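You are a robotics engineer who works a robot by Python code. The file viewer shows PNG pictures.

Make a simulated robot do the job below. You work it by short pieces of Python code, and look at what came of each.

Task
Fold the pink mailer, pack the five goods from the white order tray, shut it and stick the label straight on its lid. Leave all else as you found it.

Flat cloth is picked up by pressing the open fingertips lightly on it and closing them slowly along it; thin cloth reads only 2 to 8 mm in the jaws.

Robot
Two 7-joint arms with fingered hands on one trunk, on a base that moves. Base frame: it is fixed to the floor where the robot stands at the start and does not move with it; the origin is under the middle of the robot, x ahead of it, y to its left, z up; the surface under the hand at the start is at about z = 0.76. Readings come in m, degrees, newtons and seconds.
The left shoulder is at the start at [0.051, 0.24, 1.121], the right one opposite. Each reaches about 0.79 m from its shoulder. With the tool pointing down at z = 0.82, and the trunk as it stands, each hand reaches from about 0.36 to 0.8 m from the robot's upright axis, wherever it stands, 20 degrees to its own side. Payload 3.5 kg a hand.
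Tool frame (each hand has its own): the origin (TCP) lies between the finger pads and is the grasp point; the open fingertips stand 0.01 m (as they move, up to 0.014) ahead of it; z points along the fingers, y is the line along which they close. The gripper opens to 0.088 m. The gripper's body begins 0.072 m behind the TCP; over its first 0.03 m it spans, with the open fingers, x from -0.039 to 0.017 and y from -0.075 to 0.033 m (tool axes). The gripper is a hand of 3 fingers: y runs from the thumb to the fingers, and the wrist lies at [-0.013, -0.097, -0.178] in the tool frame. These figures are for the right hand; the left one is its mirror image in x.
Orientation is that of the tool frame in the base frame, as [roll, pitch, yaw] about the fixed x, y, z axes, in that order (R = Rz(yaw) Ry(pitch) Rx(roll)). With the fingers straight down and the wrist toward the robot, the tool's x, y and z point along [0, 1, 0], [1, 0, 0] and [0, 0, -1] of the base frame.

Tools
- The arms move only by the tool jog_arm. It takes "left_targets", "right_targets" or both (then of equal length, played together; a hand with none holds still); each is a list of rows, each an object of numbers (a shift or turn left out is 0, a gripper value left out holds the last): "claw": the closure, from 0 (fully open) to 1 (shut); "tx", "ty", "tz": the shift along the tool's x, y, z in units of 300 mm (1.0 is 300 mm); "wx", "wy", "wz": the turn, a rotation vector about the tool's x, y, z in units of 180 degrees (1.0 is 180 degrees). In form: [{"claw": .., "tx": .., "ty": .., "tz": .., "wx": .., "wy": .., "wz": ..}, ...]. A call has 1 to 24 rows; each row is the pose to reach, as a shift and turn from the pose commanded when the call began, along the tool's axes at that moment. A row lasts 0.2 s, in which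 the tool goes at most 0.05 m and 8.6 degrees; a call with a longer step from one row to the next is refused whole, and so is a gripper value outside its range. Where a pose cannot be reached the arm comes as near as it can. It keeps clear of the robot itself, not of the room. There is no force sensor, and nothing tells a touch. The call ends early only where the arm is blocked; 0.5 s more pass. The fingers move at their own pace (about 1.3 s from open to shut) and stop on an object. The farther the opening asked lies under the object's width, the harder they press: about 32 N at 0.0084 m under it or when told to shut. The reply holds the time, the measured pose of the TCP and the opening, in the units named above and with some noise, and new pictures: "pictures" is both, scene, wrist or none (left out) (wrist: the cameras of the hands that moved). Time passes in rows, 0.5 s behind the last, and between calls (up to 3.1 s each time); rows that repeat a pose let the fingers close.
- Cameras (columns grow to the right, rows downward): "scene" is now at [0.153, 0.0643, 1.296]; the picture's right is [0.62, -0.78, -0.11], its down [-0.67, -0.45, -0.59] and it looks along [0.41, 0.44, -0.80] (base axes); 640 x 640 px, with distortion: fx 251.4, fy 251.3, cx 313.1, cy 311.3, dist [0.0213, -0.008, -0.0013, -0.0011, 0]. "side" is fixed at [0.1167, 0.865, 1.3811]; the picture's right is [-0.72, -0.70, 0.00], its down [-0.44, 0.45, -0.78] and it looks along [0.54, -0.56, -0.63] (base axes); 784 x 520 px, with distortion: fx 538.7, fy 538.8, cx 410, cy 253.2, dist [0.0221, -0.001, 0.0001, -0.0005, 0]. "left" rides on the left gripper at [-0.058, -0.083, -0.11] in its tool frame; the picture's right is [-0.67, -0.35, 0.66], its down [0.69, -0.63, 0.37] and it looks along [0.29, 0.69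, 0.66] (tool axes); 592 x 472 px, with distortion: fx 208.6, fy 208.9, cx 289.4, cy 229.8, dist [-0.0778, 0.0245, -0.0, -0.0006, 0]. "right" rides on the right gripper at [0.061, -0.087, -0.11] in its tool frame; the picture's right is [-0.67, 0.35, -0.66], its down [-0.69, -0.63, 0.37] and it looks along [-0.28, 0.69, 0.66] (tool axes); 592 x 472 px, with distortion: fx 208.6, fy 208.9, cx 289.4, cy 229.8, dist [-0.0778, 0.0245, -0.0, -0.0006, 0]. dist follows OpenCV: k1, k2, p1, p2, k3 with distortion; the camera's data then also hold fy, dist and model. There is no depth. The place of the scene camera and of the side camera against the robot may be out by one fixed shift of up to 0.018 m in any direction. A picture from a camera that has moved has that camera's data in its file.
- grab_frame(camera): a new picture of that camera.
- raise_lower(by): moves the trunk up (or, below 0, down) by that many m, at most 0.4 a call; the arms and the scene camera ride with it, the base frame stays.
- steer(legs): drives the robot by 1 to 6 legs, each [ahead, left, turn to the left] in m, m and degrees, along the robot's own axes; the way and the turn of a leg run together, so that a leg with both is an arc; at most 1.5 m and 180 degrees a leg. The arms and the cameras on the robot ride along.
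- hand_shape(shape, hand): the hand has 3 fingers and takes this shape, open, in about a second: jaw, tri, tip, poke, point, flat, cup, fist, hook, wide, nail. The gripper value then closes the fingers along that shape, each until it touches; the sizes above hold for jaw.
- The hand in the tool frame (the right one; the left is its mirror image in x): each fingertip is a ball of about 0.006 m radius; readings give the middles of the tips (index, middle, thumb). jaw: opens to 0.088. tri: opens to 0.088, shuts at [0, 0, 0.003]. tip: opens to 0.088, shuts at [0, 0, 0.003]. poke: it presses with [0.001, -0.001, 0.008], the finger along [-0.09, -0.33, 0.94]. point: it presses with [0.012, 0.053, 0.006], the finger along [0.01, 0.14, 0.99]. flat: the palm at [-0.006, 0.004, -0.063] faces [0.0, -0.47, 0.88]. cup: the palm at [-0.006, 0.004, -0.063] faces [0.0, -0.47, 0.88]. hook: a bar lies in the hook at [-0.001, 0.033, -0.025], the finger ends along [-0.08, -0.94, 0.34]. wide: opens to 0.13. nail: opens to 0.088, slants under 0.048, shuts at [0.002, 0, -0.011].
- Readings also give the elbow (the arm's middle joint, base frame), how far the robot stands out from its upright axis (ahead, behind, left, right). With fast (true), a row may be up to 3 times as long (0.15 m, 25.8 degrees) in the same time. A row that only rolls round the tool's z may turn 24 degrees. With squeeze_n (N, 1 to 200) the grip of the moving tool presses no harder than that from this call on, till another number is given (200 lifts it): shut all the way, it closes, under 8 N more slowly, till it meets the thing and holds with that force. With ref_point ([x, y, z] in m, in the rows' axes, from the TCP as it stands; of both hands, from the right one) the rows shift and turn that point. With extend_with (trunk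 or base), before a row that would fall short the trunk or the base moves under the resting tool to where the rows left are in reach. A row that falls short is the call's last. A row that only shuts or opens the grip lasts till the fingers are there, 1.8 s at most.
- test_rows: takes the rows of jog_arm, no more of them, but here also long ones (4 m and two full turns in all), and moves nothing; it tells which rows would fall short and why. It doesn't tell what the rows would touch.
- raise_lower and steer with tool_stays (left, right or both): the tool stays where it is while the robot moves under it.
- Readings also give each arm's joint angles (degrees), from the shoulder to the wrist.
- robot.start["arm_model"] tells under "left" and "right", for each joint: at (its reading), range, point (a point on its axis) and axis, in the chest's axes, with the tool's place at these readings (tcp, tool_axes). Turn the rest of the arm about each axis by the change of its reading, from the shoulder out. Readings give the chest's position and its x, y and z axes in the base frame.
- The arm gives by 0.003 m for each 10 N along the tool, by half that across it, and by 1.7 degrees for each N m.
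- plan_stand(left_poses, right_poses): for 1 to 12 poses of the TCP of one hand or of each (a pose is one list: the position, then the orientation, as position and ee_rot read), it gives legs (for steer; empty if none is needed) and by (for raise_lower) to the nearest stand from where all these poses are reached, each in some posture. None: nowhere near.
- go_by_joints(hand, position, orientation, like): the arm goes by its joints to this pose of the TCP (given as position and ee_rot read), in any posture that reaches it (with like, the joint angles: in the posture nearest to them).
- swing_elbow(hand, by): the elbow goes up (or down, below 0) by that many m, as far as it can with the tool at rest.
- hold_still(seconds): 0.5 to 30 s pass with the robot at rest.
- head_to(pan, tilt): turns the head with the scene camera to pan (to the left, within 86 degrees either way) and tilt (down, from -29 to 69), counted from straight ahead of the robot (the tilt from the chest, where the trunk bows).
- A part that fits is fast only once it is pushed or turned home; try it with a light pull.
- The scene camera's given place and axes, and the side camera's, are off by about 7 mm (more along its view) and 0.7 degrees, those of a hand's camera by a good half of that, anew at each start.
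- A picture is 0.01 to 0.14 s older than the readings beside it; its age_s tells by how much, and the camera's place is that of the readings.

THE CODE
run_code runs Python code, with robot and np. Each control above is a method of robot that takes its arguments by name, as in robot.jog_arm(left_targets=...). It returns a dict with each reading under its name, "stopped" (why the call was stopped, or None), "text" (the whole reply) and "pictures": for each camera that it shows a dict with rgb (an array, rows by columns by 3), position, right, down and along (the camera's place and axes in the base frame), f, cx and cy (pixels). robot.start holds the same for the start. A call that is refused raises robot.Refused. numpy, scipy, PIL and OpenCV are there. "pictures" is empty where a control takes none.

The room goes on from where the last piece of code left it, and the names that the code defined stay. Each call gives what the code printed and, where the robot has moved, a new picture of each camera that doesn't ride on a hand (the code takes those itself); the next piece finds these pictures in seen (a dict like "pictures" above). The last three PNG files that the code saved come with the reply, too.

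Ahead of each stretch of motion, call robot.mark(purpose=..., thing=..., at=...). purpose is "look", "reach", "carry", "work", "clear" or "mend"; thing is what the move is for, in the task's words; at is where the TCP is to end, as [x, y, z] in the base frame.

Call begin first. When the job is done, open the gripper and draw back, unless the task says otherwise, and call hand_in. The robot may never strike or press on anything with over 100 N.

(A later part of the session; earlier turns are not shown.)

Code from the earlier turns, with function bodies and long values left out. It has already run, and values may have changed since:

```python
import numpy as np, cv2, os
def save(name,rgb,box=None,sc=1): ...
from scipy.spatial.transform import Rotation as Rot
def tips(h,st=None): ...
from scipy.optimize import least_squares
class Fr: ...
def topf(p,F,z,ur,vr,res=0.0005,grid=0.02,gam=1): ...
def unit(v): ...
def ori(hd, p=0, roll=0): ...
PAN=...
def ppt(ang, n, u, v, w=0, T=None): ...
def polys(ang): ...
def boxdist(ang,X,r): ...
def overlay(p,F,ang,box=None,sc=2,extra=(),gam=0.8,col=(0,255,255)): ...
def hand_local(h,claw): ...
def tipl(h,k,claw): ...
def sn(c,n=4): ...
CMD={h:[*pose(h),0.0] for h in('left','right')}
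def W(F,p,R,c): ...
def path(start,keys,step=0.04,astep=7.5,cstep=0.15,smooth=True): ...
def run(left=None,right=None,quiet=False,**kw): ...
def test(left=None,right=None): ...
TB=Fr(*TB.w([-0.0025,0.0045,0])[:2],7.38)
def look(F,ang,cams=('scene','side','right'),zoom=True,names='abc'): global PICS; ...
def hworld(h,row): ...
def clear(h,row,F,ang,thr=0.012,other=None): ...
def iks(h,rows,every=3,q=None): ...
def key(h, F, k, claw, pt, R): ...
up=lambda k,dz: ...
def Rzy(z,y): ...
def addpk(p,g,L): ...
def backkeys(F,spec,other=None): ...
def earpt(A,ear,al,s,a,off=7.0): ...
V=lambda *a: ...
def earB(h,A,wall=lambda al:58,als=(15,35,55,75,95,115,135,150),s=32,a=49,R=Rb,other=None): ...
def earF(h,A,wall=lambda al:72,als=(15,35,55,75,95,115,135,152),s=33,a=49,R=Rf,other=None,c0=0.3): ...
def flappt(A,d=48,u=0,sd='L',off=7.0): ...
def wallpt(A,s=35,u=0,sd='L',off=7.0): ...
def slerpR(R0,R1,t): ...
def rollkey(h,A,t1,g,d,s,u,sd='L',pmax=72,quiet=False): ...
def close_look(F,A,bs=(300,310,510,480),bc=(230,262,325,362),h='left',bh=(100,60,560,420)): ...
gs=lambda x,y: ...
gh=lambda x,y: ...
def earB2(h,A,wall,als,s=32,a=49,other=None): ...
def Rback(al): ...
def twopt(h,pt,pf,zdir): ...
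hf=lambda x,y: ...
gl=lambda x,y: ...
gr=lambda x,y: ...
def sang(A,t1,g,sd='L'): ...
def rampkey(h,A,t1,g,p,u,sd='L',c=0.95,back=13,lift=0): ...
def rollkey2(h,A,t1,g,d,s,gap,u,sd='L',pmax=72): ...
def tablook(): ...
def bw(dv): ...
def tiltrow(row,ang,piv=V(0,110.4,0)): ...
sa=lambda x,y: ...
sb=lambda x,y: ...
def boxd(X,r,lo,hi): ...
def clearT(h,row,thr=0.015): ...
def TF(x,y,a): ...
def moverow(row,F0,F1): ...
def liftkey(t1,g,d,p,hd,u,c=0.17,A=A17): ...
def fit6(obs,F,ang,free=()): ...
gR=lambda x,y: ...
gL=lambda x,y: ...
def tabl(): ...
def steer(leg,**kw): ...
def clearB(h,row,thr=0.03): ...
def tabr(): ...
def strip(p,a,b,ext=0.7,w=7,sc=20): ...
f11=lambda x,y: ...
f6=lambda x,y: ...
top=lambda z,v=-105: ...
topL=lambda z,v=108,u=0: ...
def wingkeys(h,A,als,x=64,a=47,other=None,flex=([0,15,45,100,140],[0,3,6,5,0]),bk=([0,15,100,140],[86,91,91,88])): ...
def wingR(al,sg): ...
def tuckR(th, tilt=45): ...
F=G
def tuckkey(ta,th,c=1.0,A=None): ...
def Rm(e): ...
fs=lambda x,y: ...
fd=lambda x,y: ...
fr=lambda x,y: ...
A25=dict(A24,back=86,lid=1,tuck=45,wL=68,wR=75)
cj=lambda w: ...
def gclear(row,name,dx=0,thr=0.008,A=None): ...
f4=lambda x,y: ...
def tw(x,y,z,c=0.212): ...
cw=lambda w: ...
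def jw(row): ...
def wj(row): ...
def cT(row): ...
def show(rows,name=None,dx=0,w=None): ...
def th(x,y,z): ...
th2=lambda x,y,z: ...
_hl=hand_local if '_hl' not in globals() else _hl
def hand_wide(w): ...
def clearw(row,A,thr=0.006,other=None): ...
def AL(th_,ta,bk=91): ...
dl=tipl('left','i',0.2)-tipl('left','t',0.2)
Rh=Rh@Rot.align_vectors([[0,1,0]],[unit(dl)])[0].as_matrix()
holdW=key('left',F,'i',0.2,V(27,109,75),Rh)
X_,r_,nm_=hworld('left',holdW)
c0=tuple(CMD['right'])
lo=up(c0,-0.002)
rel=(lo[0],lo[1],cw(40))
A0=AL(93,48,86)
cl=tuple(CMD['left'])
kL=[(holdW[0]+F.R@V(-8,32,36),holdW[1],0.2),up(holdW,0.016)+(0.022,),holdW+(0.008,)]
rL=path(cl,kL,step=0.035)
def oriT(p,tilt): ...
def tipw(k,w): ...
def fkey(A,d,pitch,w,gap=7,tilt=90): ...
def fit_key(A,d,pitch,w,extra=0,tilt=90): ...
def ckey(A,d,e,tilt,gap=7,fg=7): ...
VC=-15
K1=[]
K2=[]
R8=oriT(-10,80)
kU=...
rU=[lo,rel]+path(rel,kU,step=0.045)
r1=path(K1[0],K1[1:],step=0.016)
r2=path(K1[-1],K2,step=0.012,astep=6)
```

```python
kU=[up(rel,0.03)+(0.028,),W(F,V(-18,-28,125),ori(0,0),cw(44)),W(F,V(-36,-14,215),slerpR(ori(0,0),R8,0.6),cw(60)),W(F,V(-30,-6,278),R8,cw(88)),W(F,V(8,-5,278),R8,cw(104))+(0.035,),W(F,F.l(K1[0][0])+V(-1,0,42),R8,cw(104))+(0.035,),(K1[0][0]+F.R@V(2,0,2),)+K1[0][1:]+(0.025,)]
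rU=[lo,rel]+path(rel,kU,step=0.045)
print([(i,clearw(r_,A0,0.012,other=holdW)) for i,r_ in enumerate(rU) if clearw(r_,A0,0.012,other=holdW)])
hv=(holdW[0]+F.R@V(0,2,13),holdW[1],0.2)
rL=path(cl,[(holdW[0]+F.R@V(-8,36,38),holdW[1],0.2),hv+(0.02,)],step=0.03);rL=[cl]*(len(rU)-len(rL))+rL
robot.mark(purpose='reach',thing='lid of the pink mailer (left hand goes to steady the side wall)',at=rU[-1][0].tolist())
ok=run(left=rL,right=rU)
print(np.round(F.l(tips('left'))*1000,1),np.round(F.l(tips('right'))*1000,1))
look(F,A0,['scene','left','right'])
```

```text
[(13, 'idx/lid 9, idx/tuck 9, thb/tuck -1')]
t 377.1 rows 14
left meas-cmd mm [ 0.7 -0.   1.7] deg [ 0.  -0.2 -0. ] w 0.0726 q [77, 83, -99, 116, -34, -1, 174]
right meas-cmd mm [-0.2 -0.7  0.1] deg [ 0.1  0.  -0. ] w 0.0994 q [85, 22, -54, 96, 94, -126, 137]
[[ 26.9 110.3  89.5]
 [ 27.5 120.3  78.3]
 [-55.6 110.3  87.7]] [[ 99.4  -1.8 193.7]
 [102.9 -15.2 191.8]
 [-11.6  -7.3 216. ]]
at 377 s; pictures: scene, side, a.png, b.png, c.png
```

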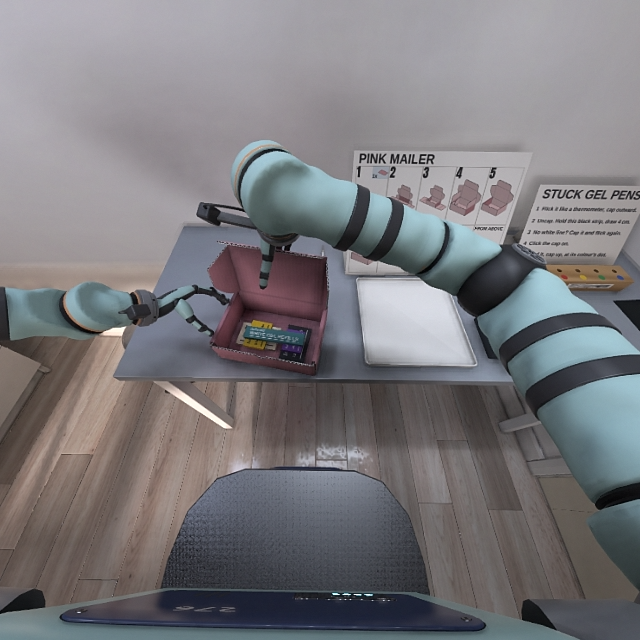

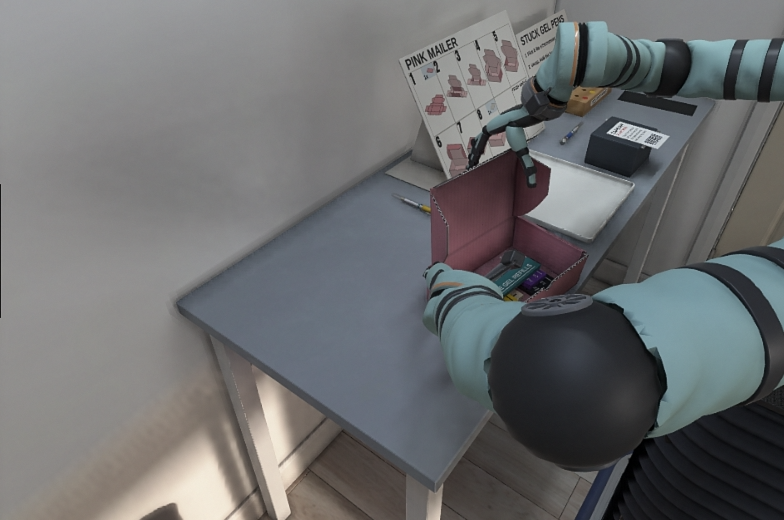

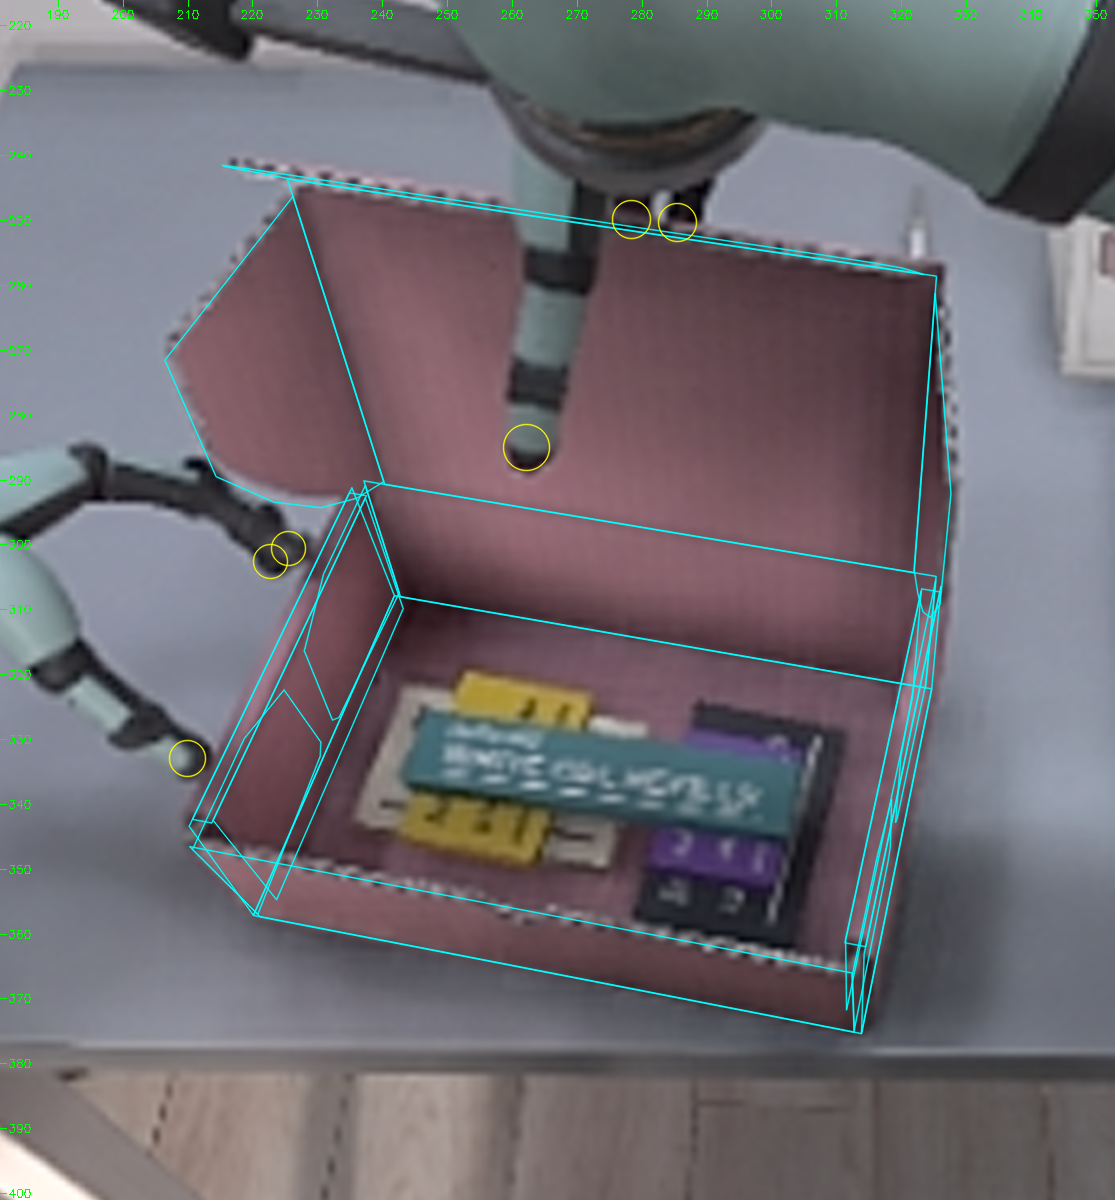

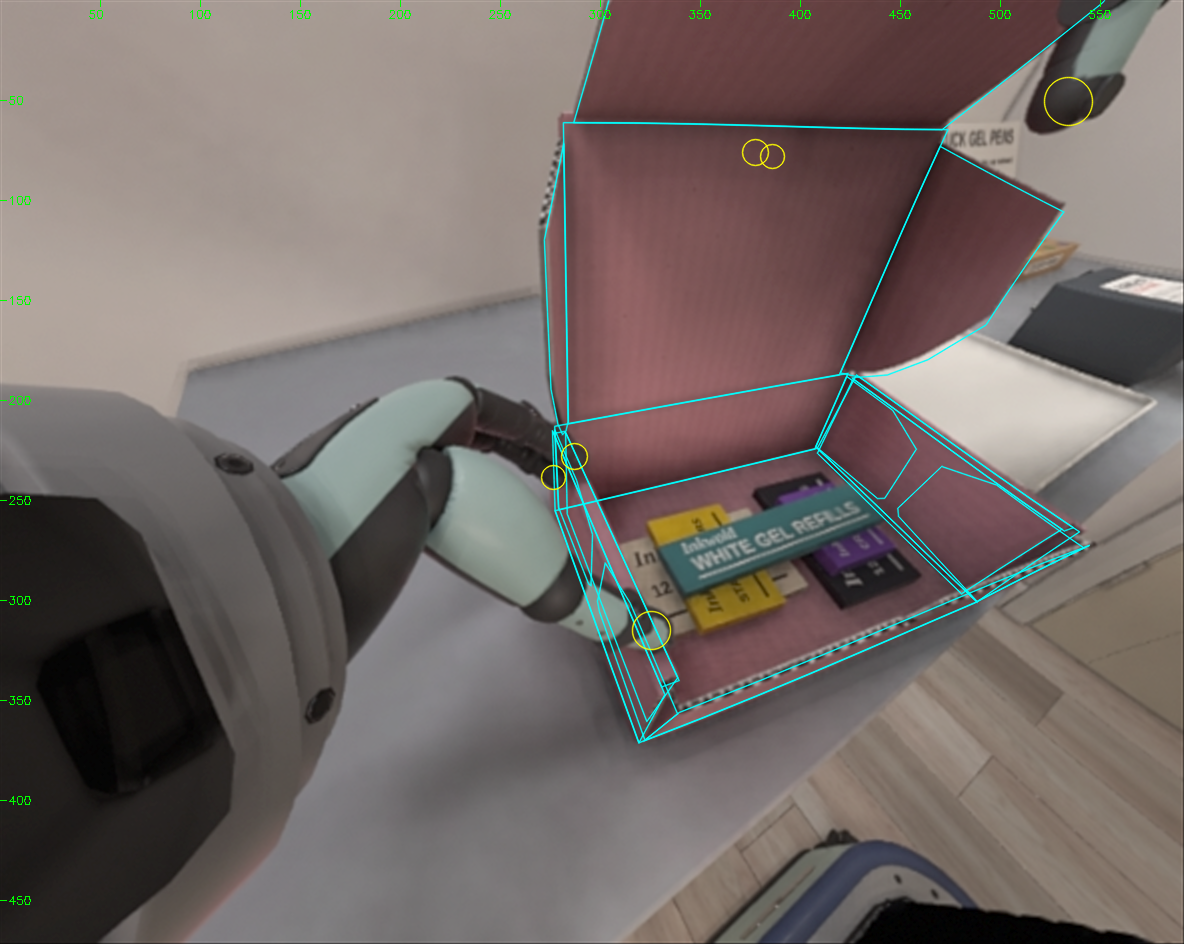

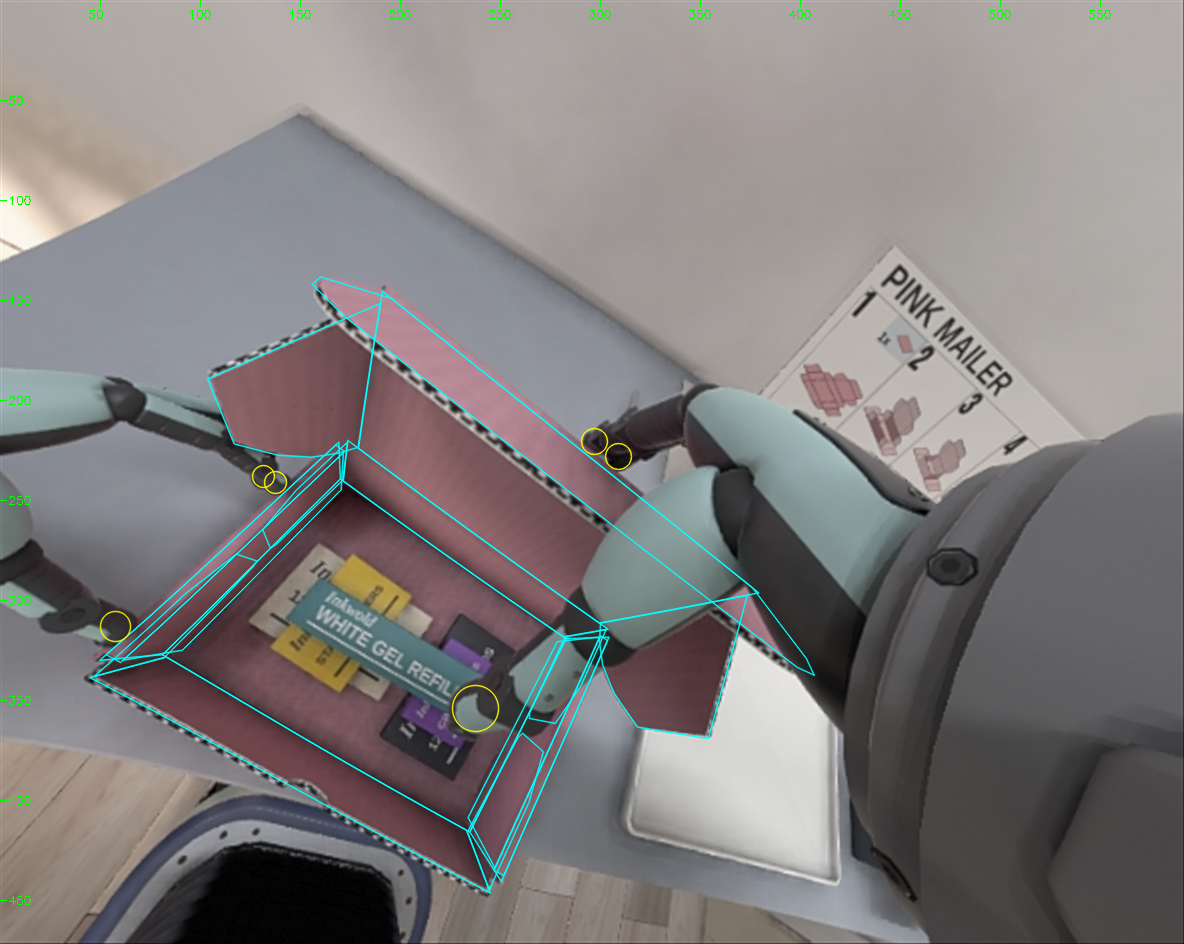

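```python
cl=tuple(CMD['left']);hW=(holdW[0]+F.R@V(0,0.3,-0.5),holdW[1],0.2)
rL=[up(hW,0.006),hW]
cr=tuple(CMD['right'])
r1a=[cr]*2+path(cr,K1[1:3],step=0.013)
robot.mark(purpose='work',thing='shut the lid of the pink mailer',at=K2[-1][0].tolist())
ok=run(left=rL,right=r1a)
print(np.round(F.l(tips('left'))*1000,1),np.round(F.l(tips('right'))*1000,1))
look(F,AL(75,48),['scene','left','right'])
```

```text
t 379.0 rows 7
left meas-cmd mm [1.2 0.2 2.9] deg [ 0.   0.1 -0.1] w 0.0726 q [74, 82, -98, 114, -34, -1, 173]
right meas-cmd mm [ 0.6 -2.3 -0.9] deg [ 0. -0. -0.] w 0.1058 q [84, 24, -57, 109, 97, -129, 152]
[[ 29.2 108.9  76.7]
 [ 27.5 119.1  66.2]
 [-57.2 106.5  80.9]] [[ 45.6  -4.  191.7]
 [ 45.7 -16.7 186. ]
 [-68.7  -9.1 210.6]]
at 379 s; pictures: scene, side, a.png, b.png, c.png
```

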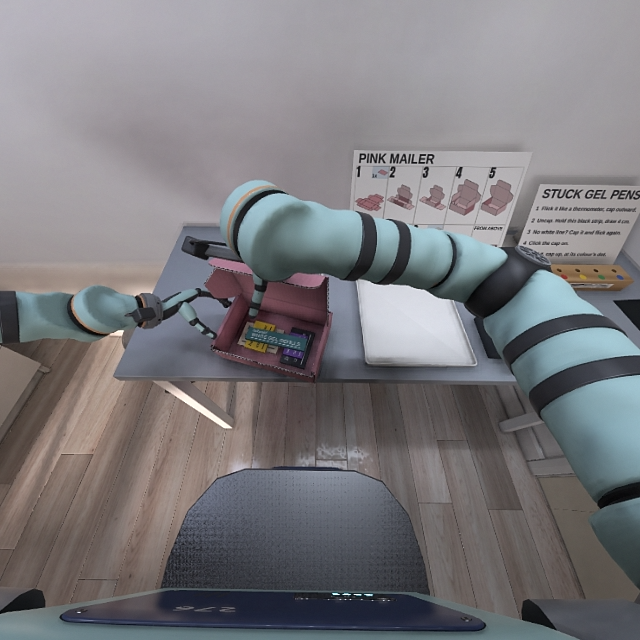

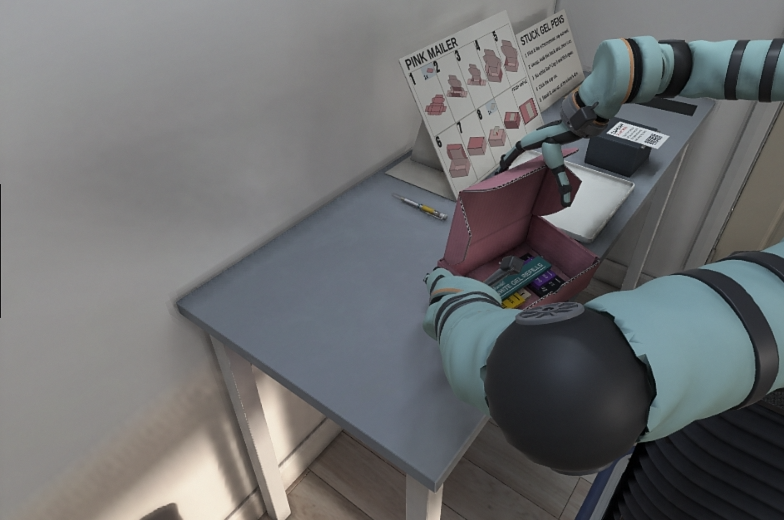

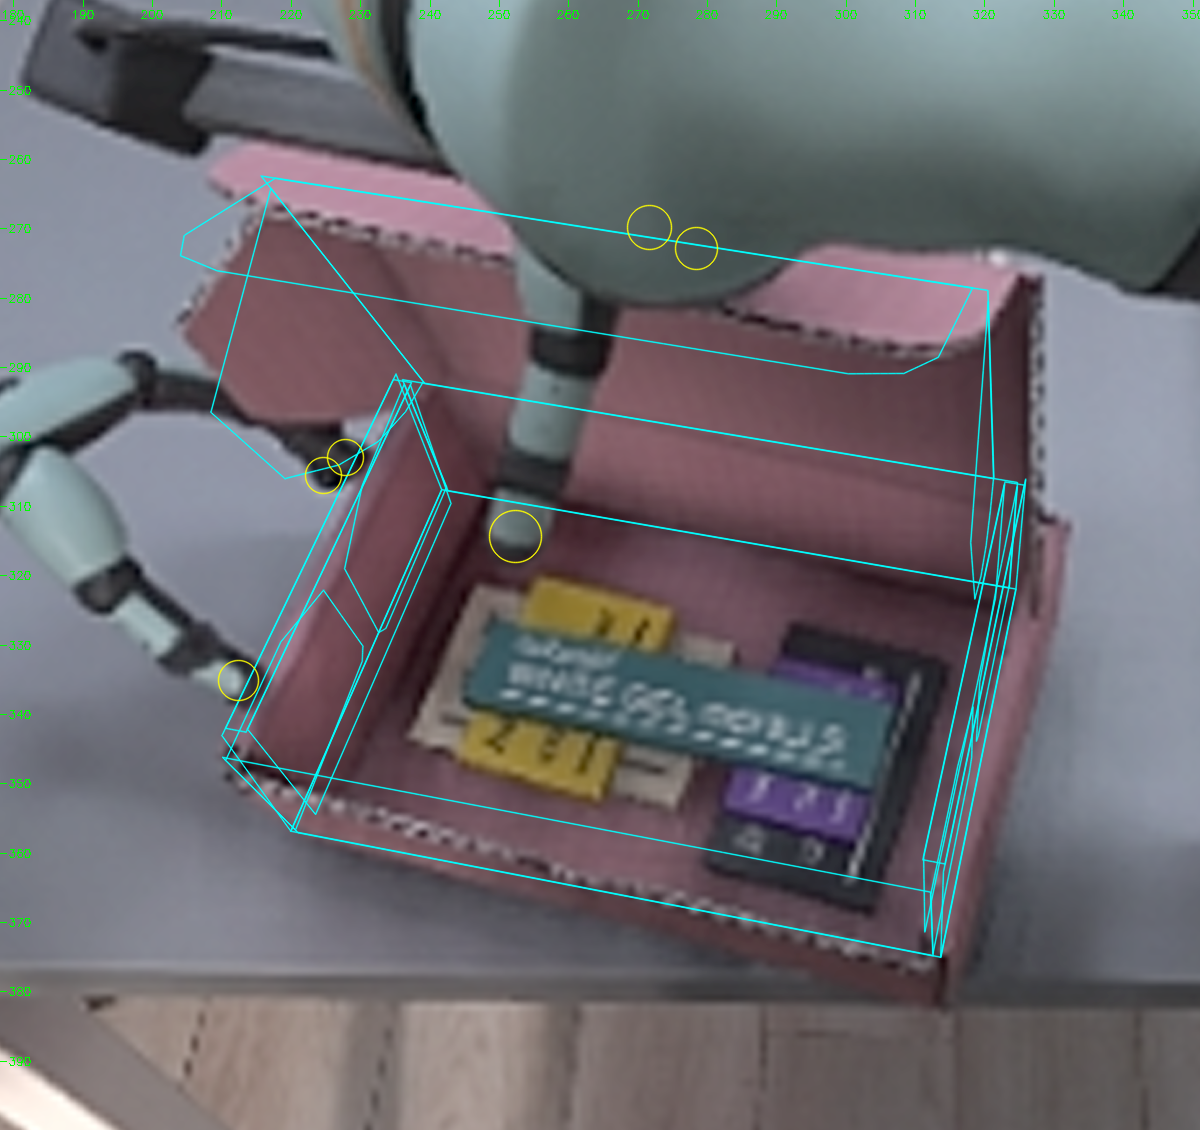

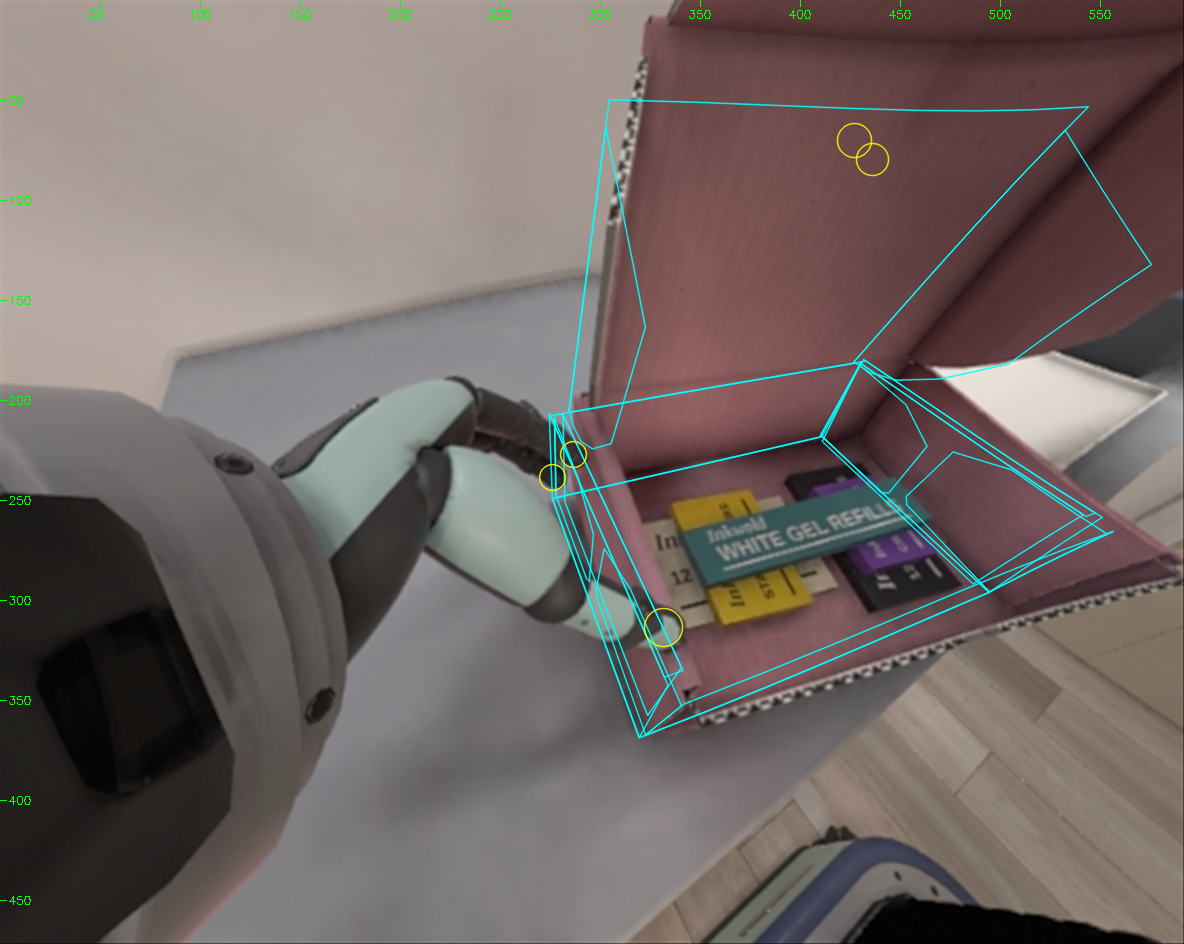

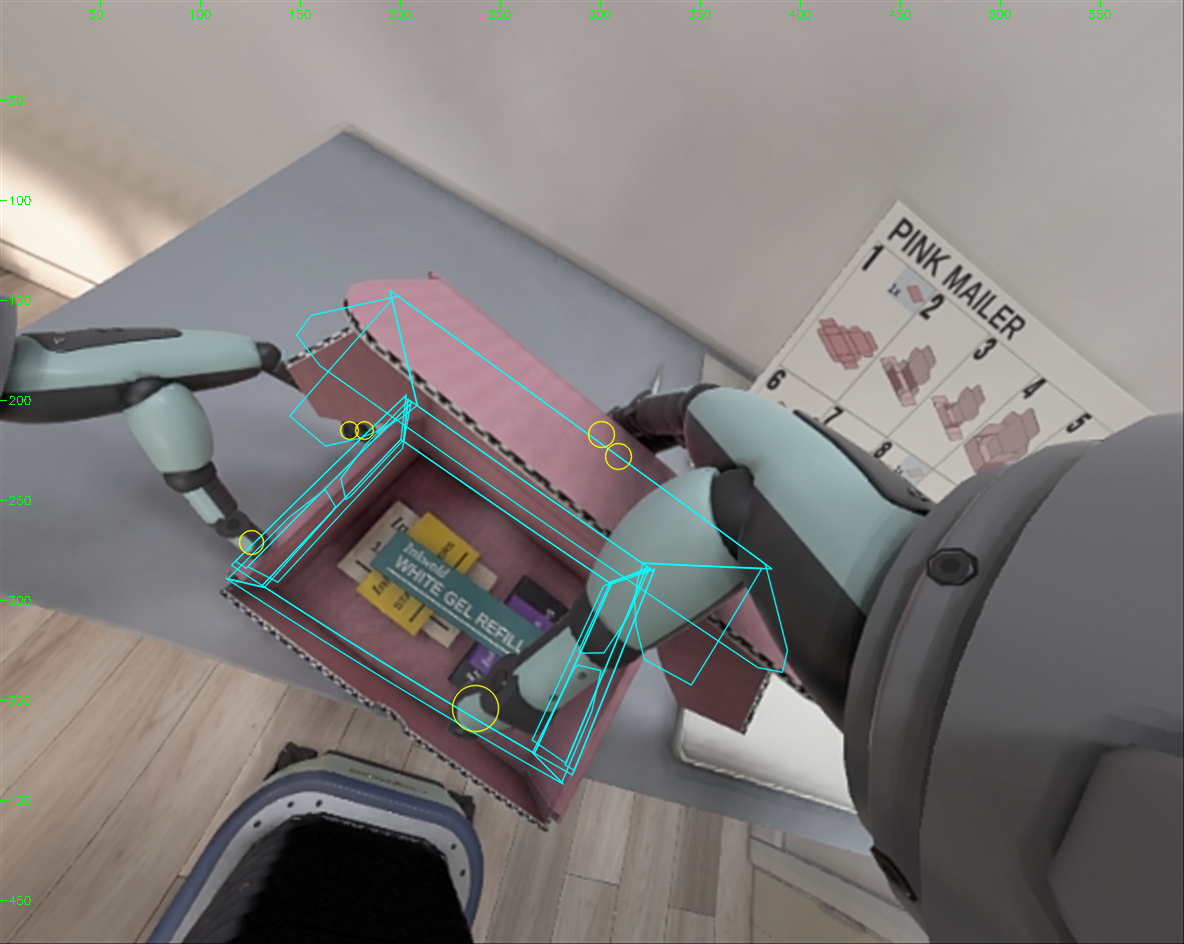

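```python
P3={c:sn(c,8) for c in('scene','side','left','right')}
save('a.png',overlay(P3['scene'],F,None,(195,245,345,392),8,[(t,0.006) for t in tips('left')],gam=0.7))
save('b.png',overlay(P3['side'],F,None,(415,135,615,315),6,[],gam=0.7))
save('c.png',overlay(P3['left'],F,None,(240,120,500,380),4.5,[(t,0.006) for t in tips('left')],gam=0.7))
```

```text
at 379 s; pictures: a.png, b.png, c.png
```

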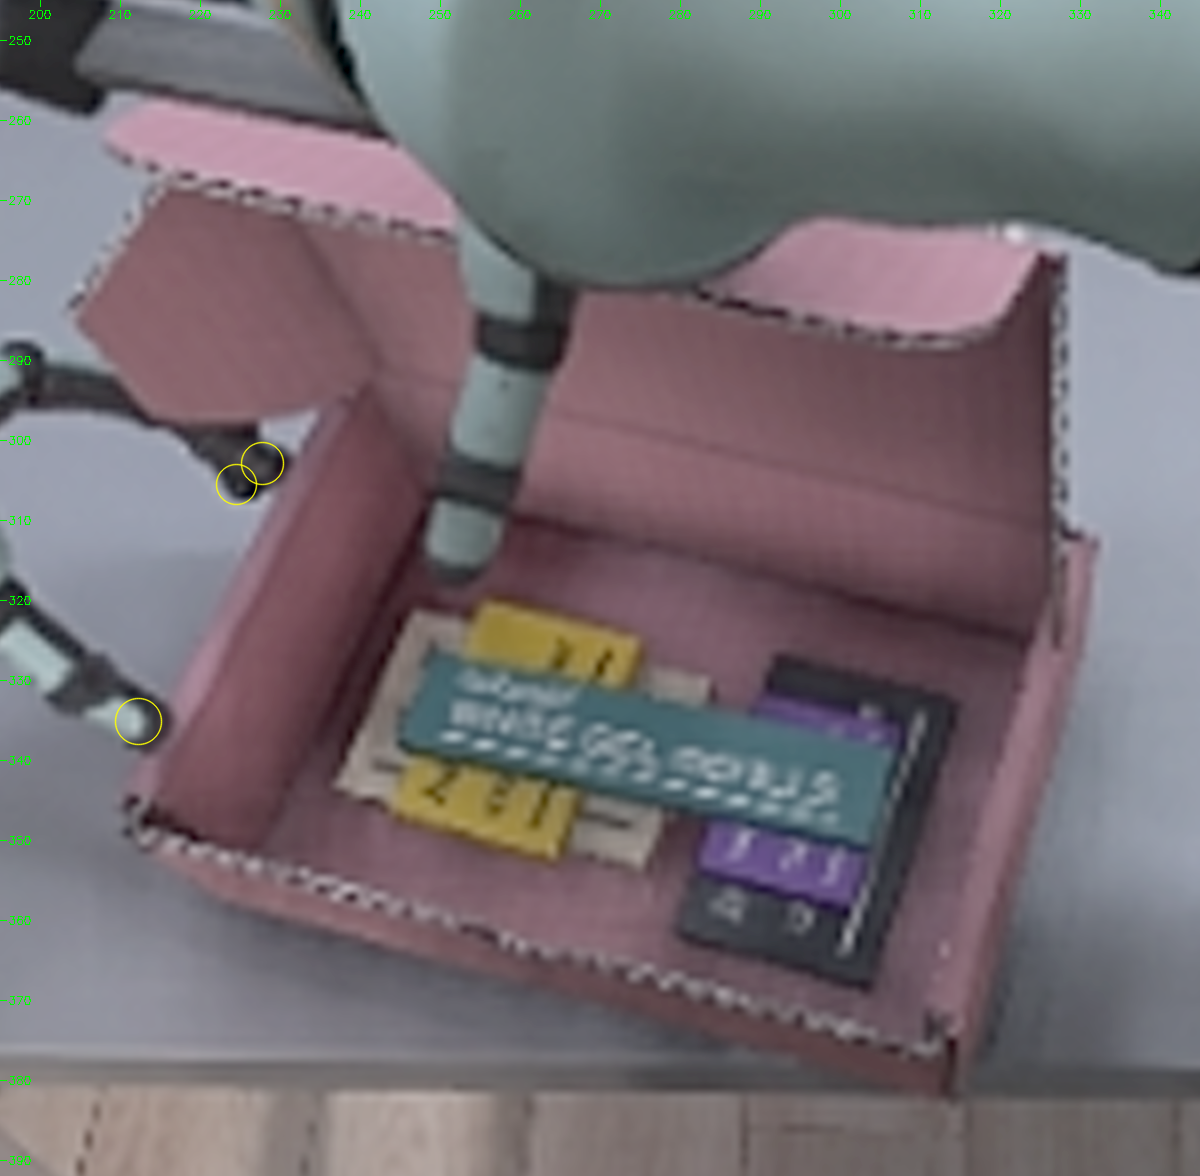

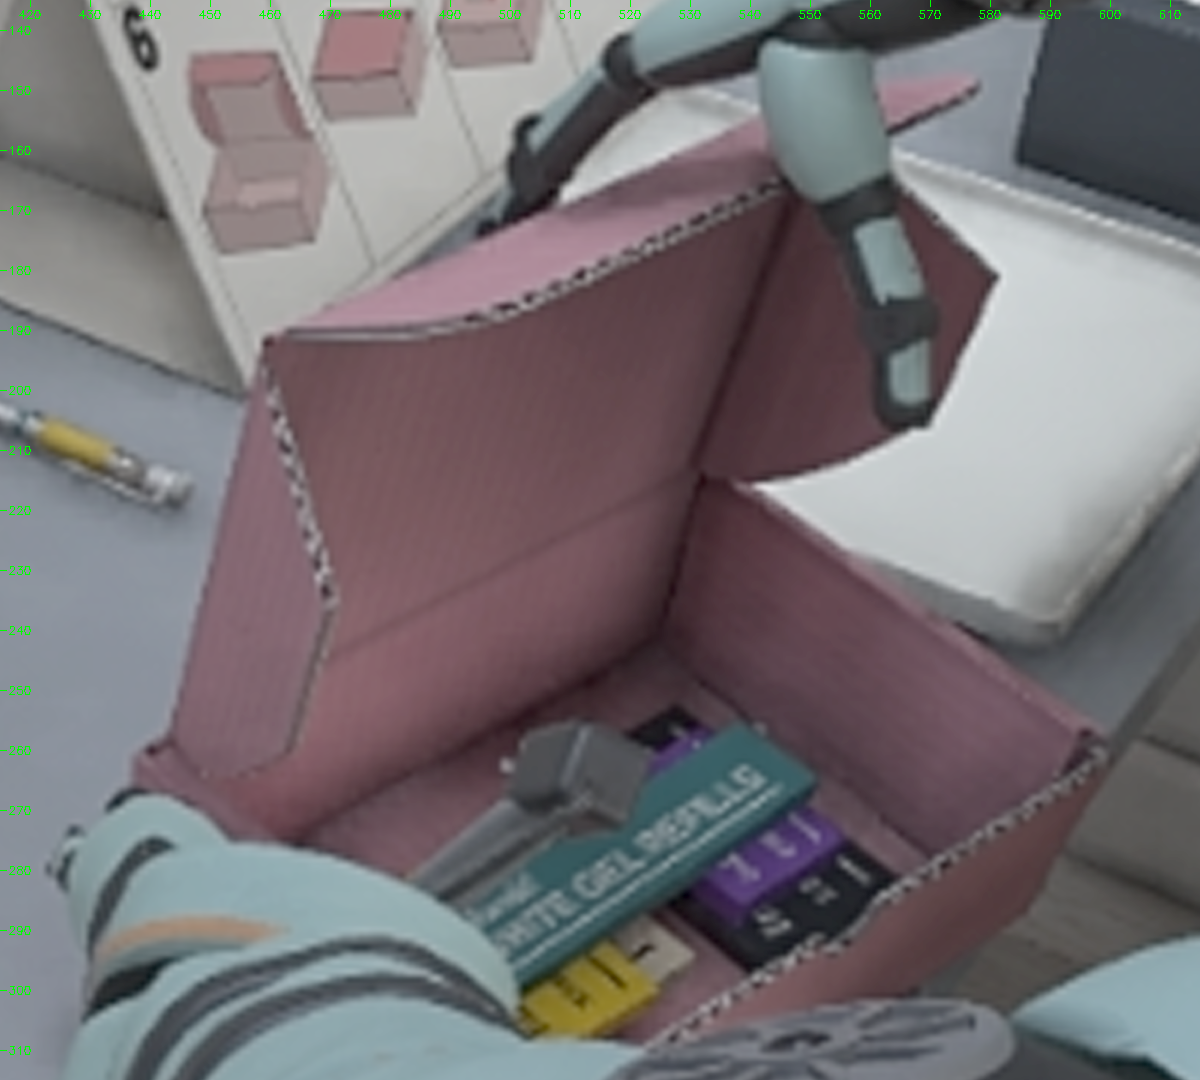

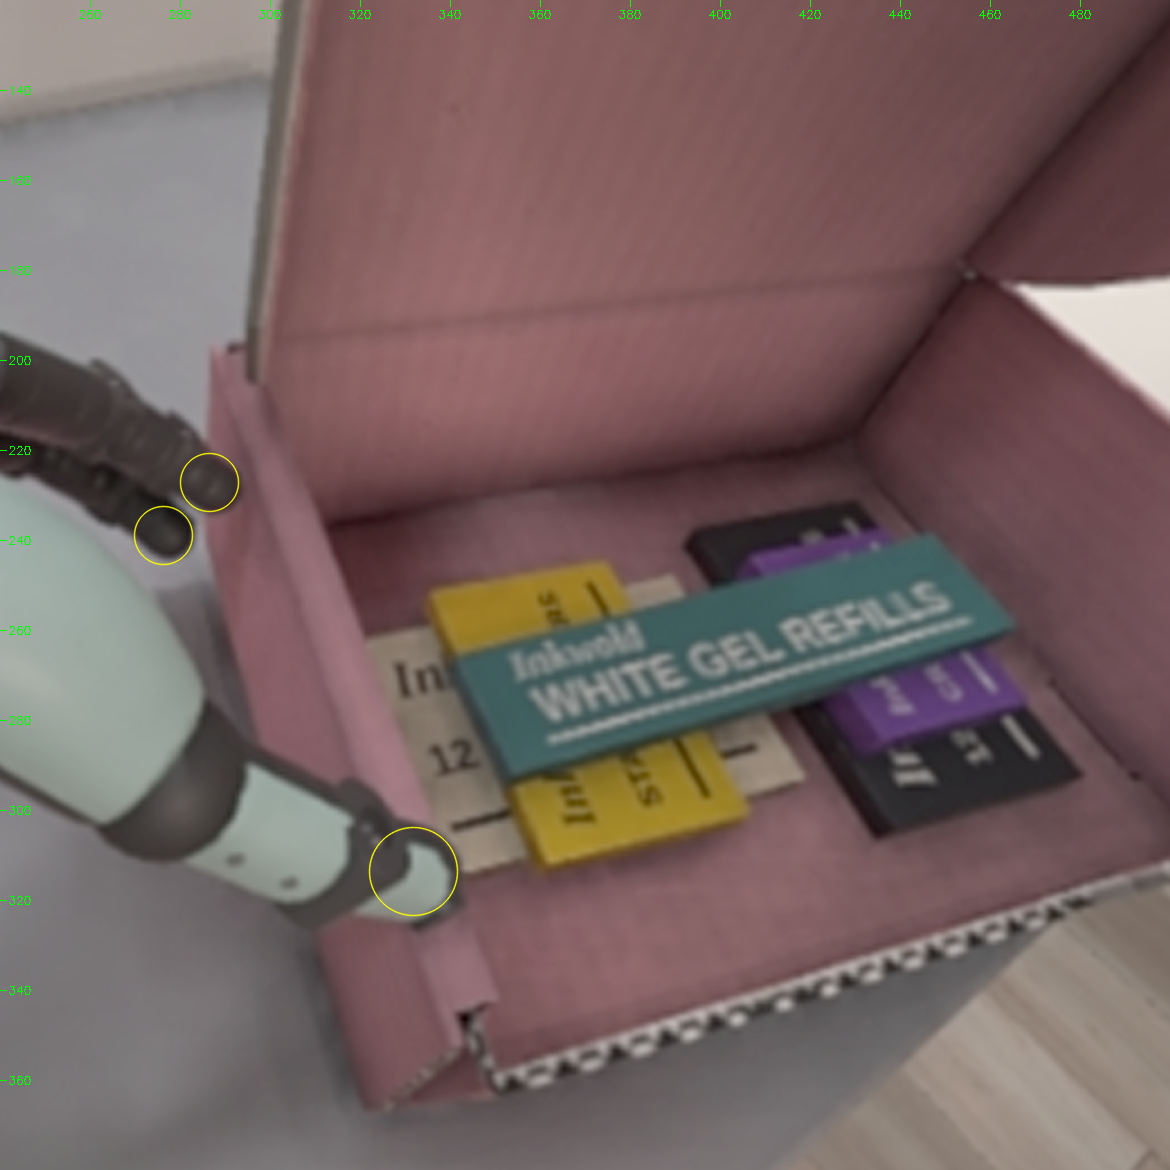

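```python
obs=addpk(P3['scene'],lambda x,y:np.array([195+x/8,245+y/8]),[((955,1095),'floor',(-70.5,-109.5,-1)),((205,890),'floor',(-70.5,109.5,-1)),((130,832),'front',(-138.5,107)),((935,1047),'front',(-138.5,-107)),((75,312),'wL',(248,158.5)),((150,415),'wL',(197,158.5)),((1055,258),'lid',(275.5,-99)),((1027,640),'floor',(70.5,-102,1))])
obs+=addpk(P3['side'],lambda x,y:np.array([415+x/6,135+y/6]),[((268,340),'lid',(275.5,99)),((330,603),'wL',(248,158.5)),((290,750),'wL',(197,158.5)),((998,276),'wR',(248,-158.5)),((1107,752),'front',(-138.5,-107)),((1030,910),'floor',(-70.5,-109.5,-1)),((660,635),'floor',(70.5,-102,1)),((978,85),'tuck',(336,-84))])
obs+=addpk(P3['left'],lambda x,y:np.array([240+x/4.5,120+y/4.5]),[((365,1105),'floor',(-70.5,109.5,-1)),((497,1085),'front',(-138.5,107)),((858,430),'floor',(70.5,-102,1)),((968,268),'lid',(138.5,-99))])
o6,R6,A6=fit6(obs,F,dict(A25,back=91,lid=5,tuck=48),['back','lid','tuck','wL','wR','front'])
for n,q in{'FL':(-70.5,109.5),'FR':(-70.5,-109.5),'BR':(70.5,-109.5),'BL':(70.5,109.5)}.items(): print(n,(TB.l(o6+R6@ppt(A6,'floor',*q,-1))*1000).round(1))
print('left tips in box',((np.array(tips('left'))-o6)@R6*1000).round(1));print('right tips',((np.array(tips('right'))-o6)@R6*1000).round(1))
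save('a.png',topf(P3['scene'],TB,0,(-0.04,0.08),(-0.52,-0.2),0.0003,0.02))
```

```text
d [ -8.9 -10.3   8.1  -0.7  -5.5  -4.9] {'back': 90.5, 'lid': 2.9, 'tuck': 53.4, 'wL': 68.0, 'wR': 78.8, 'front': 84.7} res [1.0, 1.5, 0.9, 1.4, 1.7, 0.8, 0.4, 3.4, 0.5, 0.4, 0.3, 0.1, 1.5, 0.2, 1.3, 0.8, 2.6, 0.8, 2.3, 0.4]
FL [  48.9 -229.2    0.4]
FR [ -10.4 -440.     2.2]
BR [ 124.7 -477.9   15.9]
BL [ 184.  -267.1   14.1]
left tips in box [[ 34.3 121.5  66.5]
 [ 30.7 131.6  56.4]
 [-50.8 111.5  78.9]]
right tips [[ 71.3   9.4 177.5]
 [ 71.9  -3.1 171.7]
 [-39.8  -5.6 207.3]]
at 379 s; pictures: a.png
```

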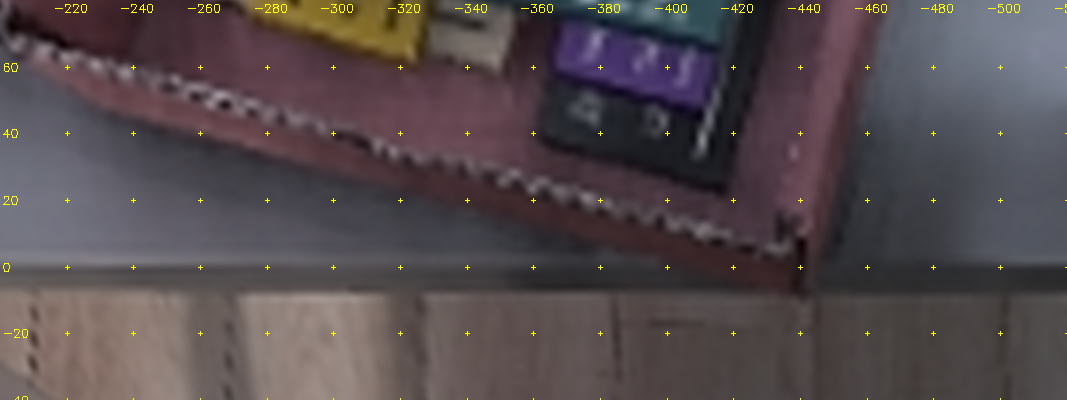

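```python
cr=tuple(CMD['right'])
tg=(cr[0]+F.R@V(27,4,-1),cr[1],cr[2])
rB=path(cr,[tg],step=0.006)
robot.mark(purpose='mend',thing='let the tipped mailer back down on the table',at=tg[0].tolist())
ok=run(right=rB)
G=Fr(*(F.w(V(-8.6,-10.3,0))[:2]),F.a-4.9)
print(np.round(G.l(tips('left'))*1000,1),np.round(G.l(tips('right'))*1000,1))
A26=dict(A25,back=90,lid=1,tuck=50,wL=68,wR=78)
P4={c:sn(c,8) for c in('scene','side','left','right')}
save('a.png',overlay(P4['scene'],G,A26,(195,235,345,392),7.5,[(t,0.006) for t in tips('left')],gam=0.7))
save('b.png',overlay(P4['side'],G,A26,(415,125,615,315),6,[],gam=0.7))
save('c.png',overlay(P4['left'],G,A26,(240,120,500,380),4.5,[(t,0.006) for t in tips('left')],gam=0.7))
```

```text
t 380.5 rows 5
left meas-cmd mm [ 1.2 -1.1  1. ] deg [-0.1 -0.2 -0. ] w 0.071 q [74, 82, -97, 115, -34, -1, 173]
right meas-cmd mm [-0.8 -2.3  0.8] deg [ 0.   0.1 -0. ] w 0.1041 q [83, 23, -55, 104, 93, -126, 145]
[[ 27.7 120.8  75. ]
 [ 25.2 130.8  64.5]
 [-55.1 112.9  73.8]] [[ 78.6  17.  192.3]
 [ 79.8   4.4 186.6]
 [-34.8   2.2 211.4]]
at 381 s; pictures: scene, side, a.png, b.png, c.png
```

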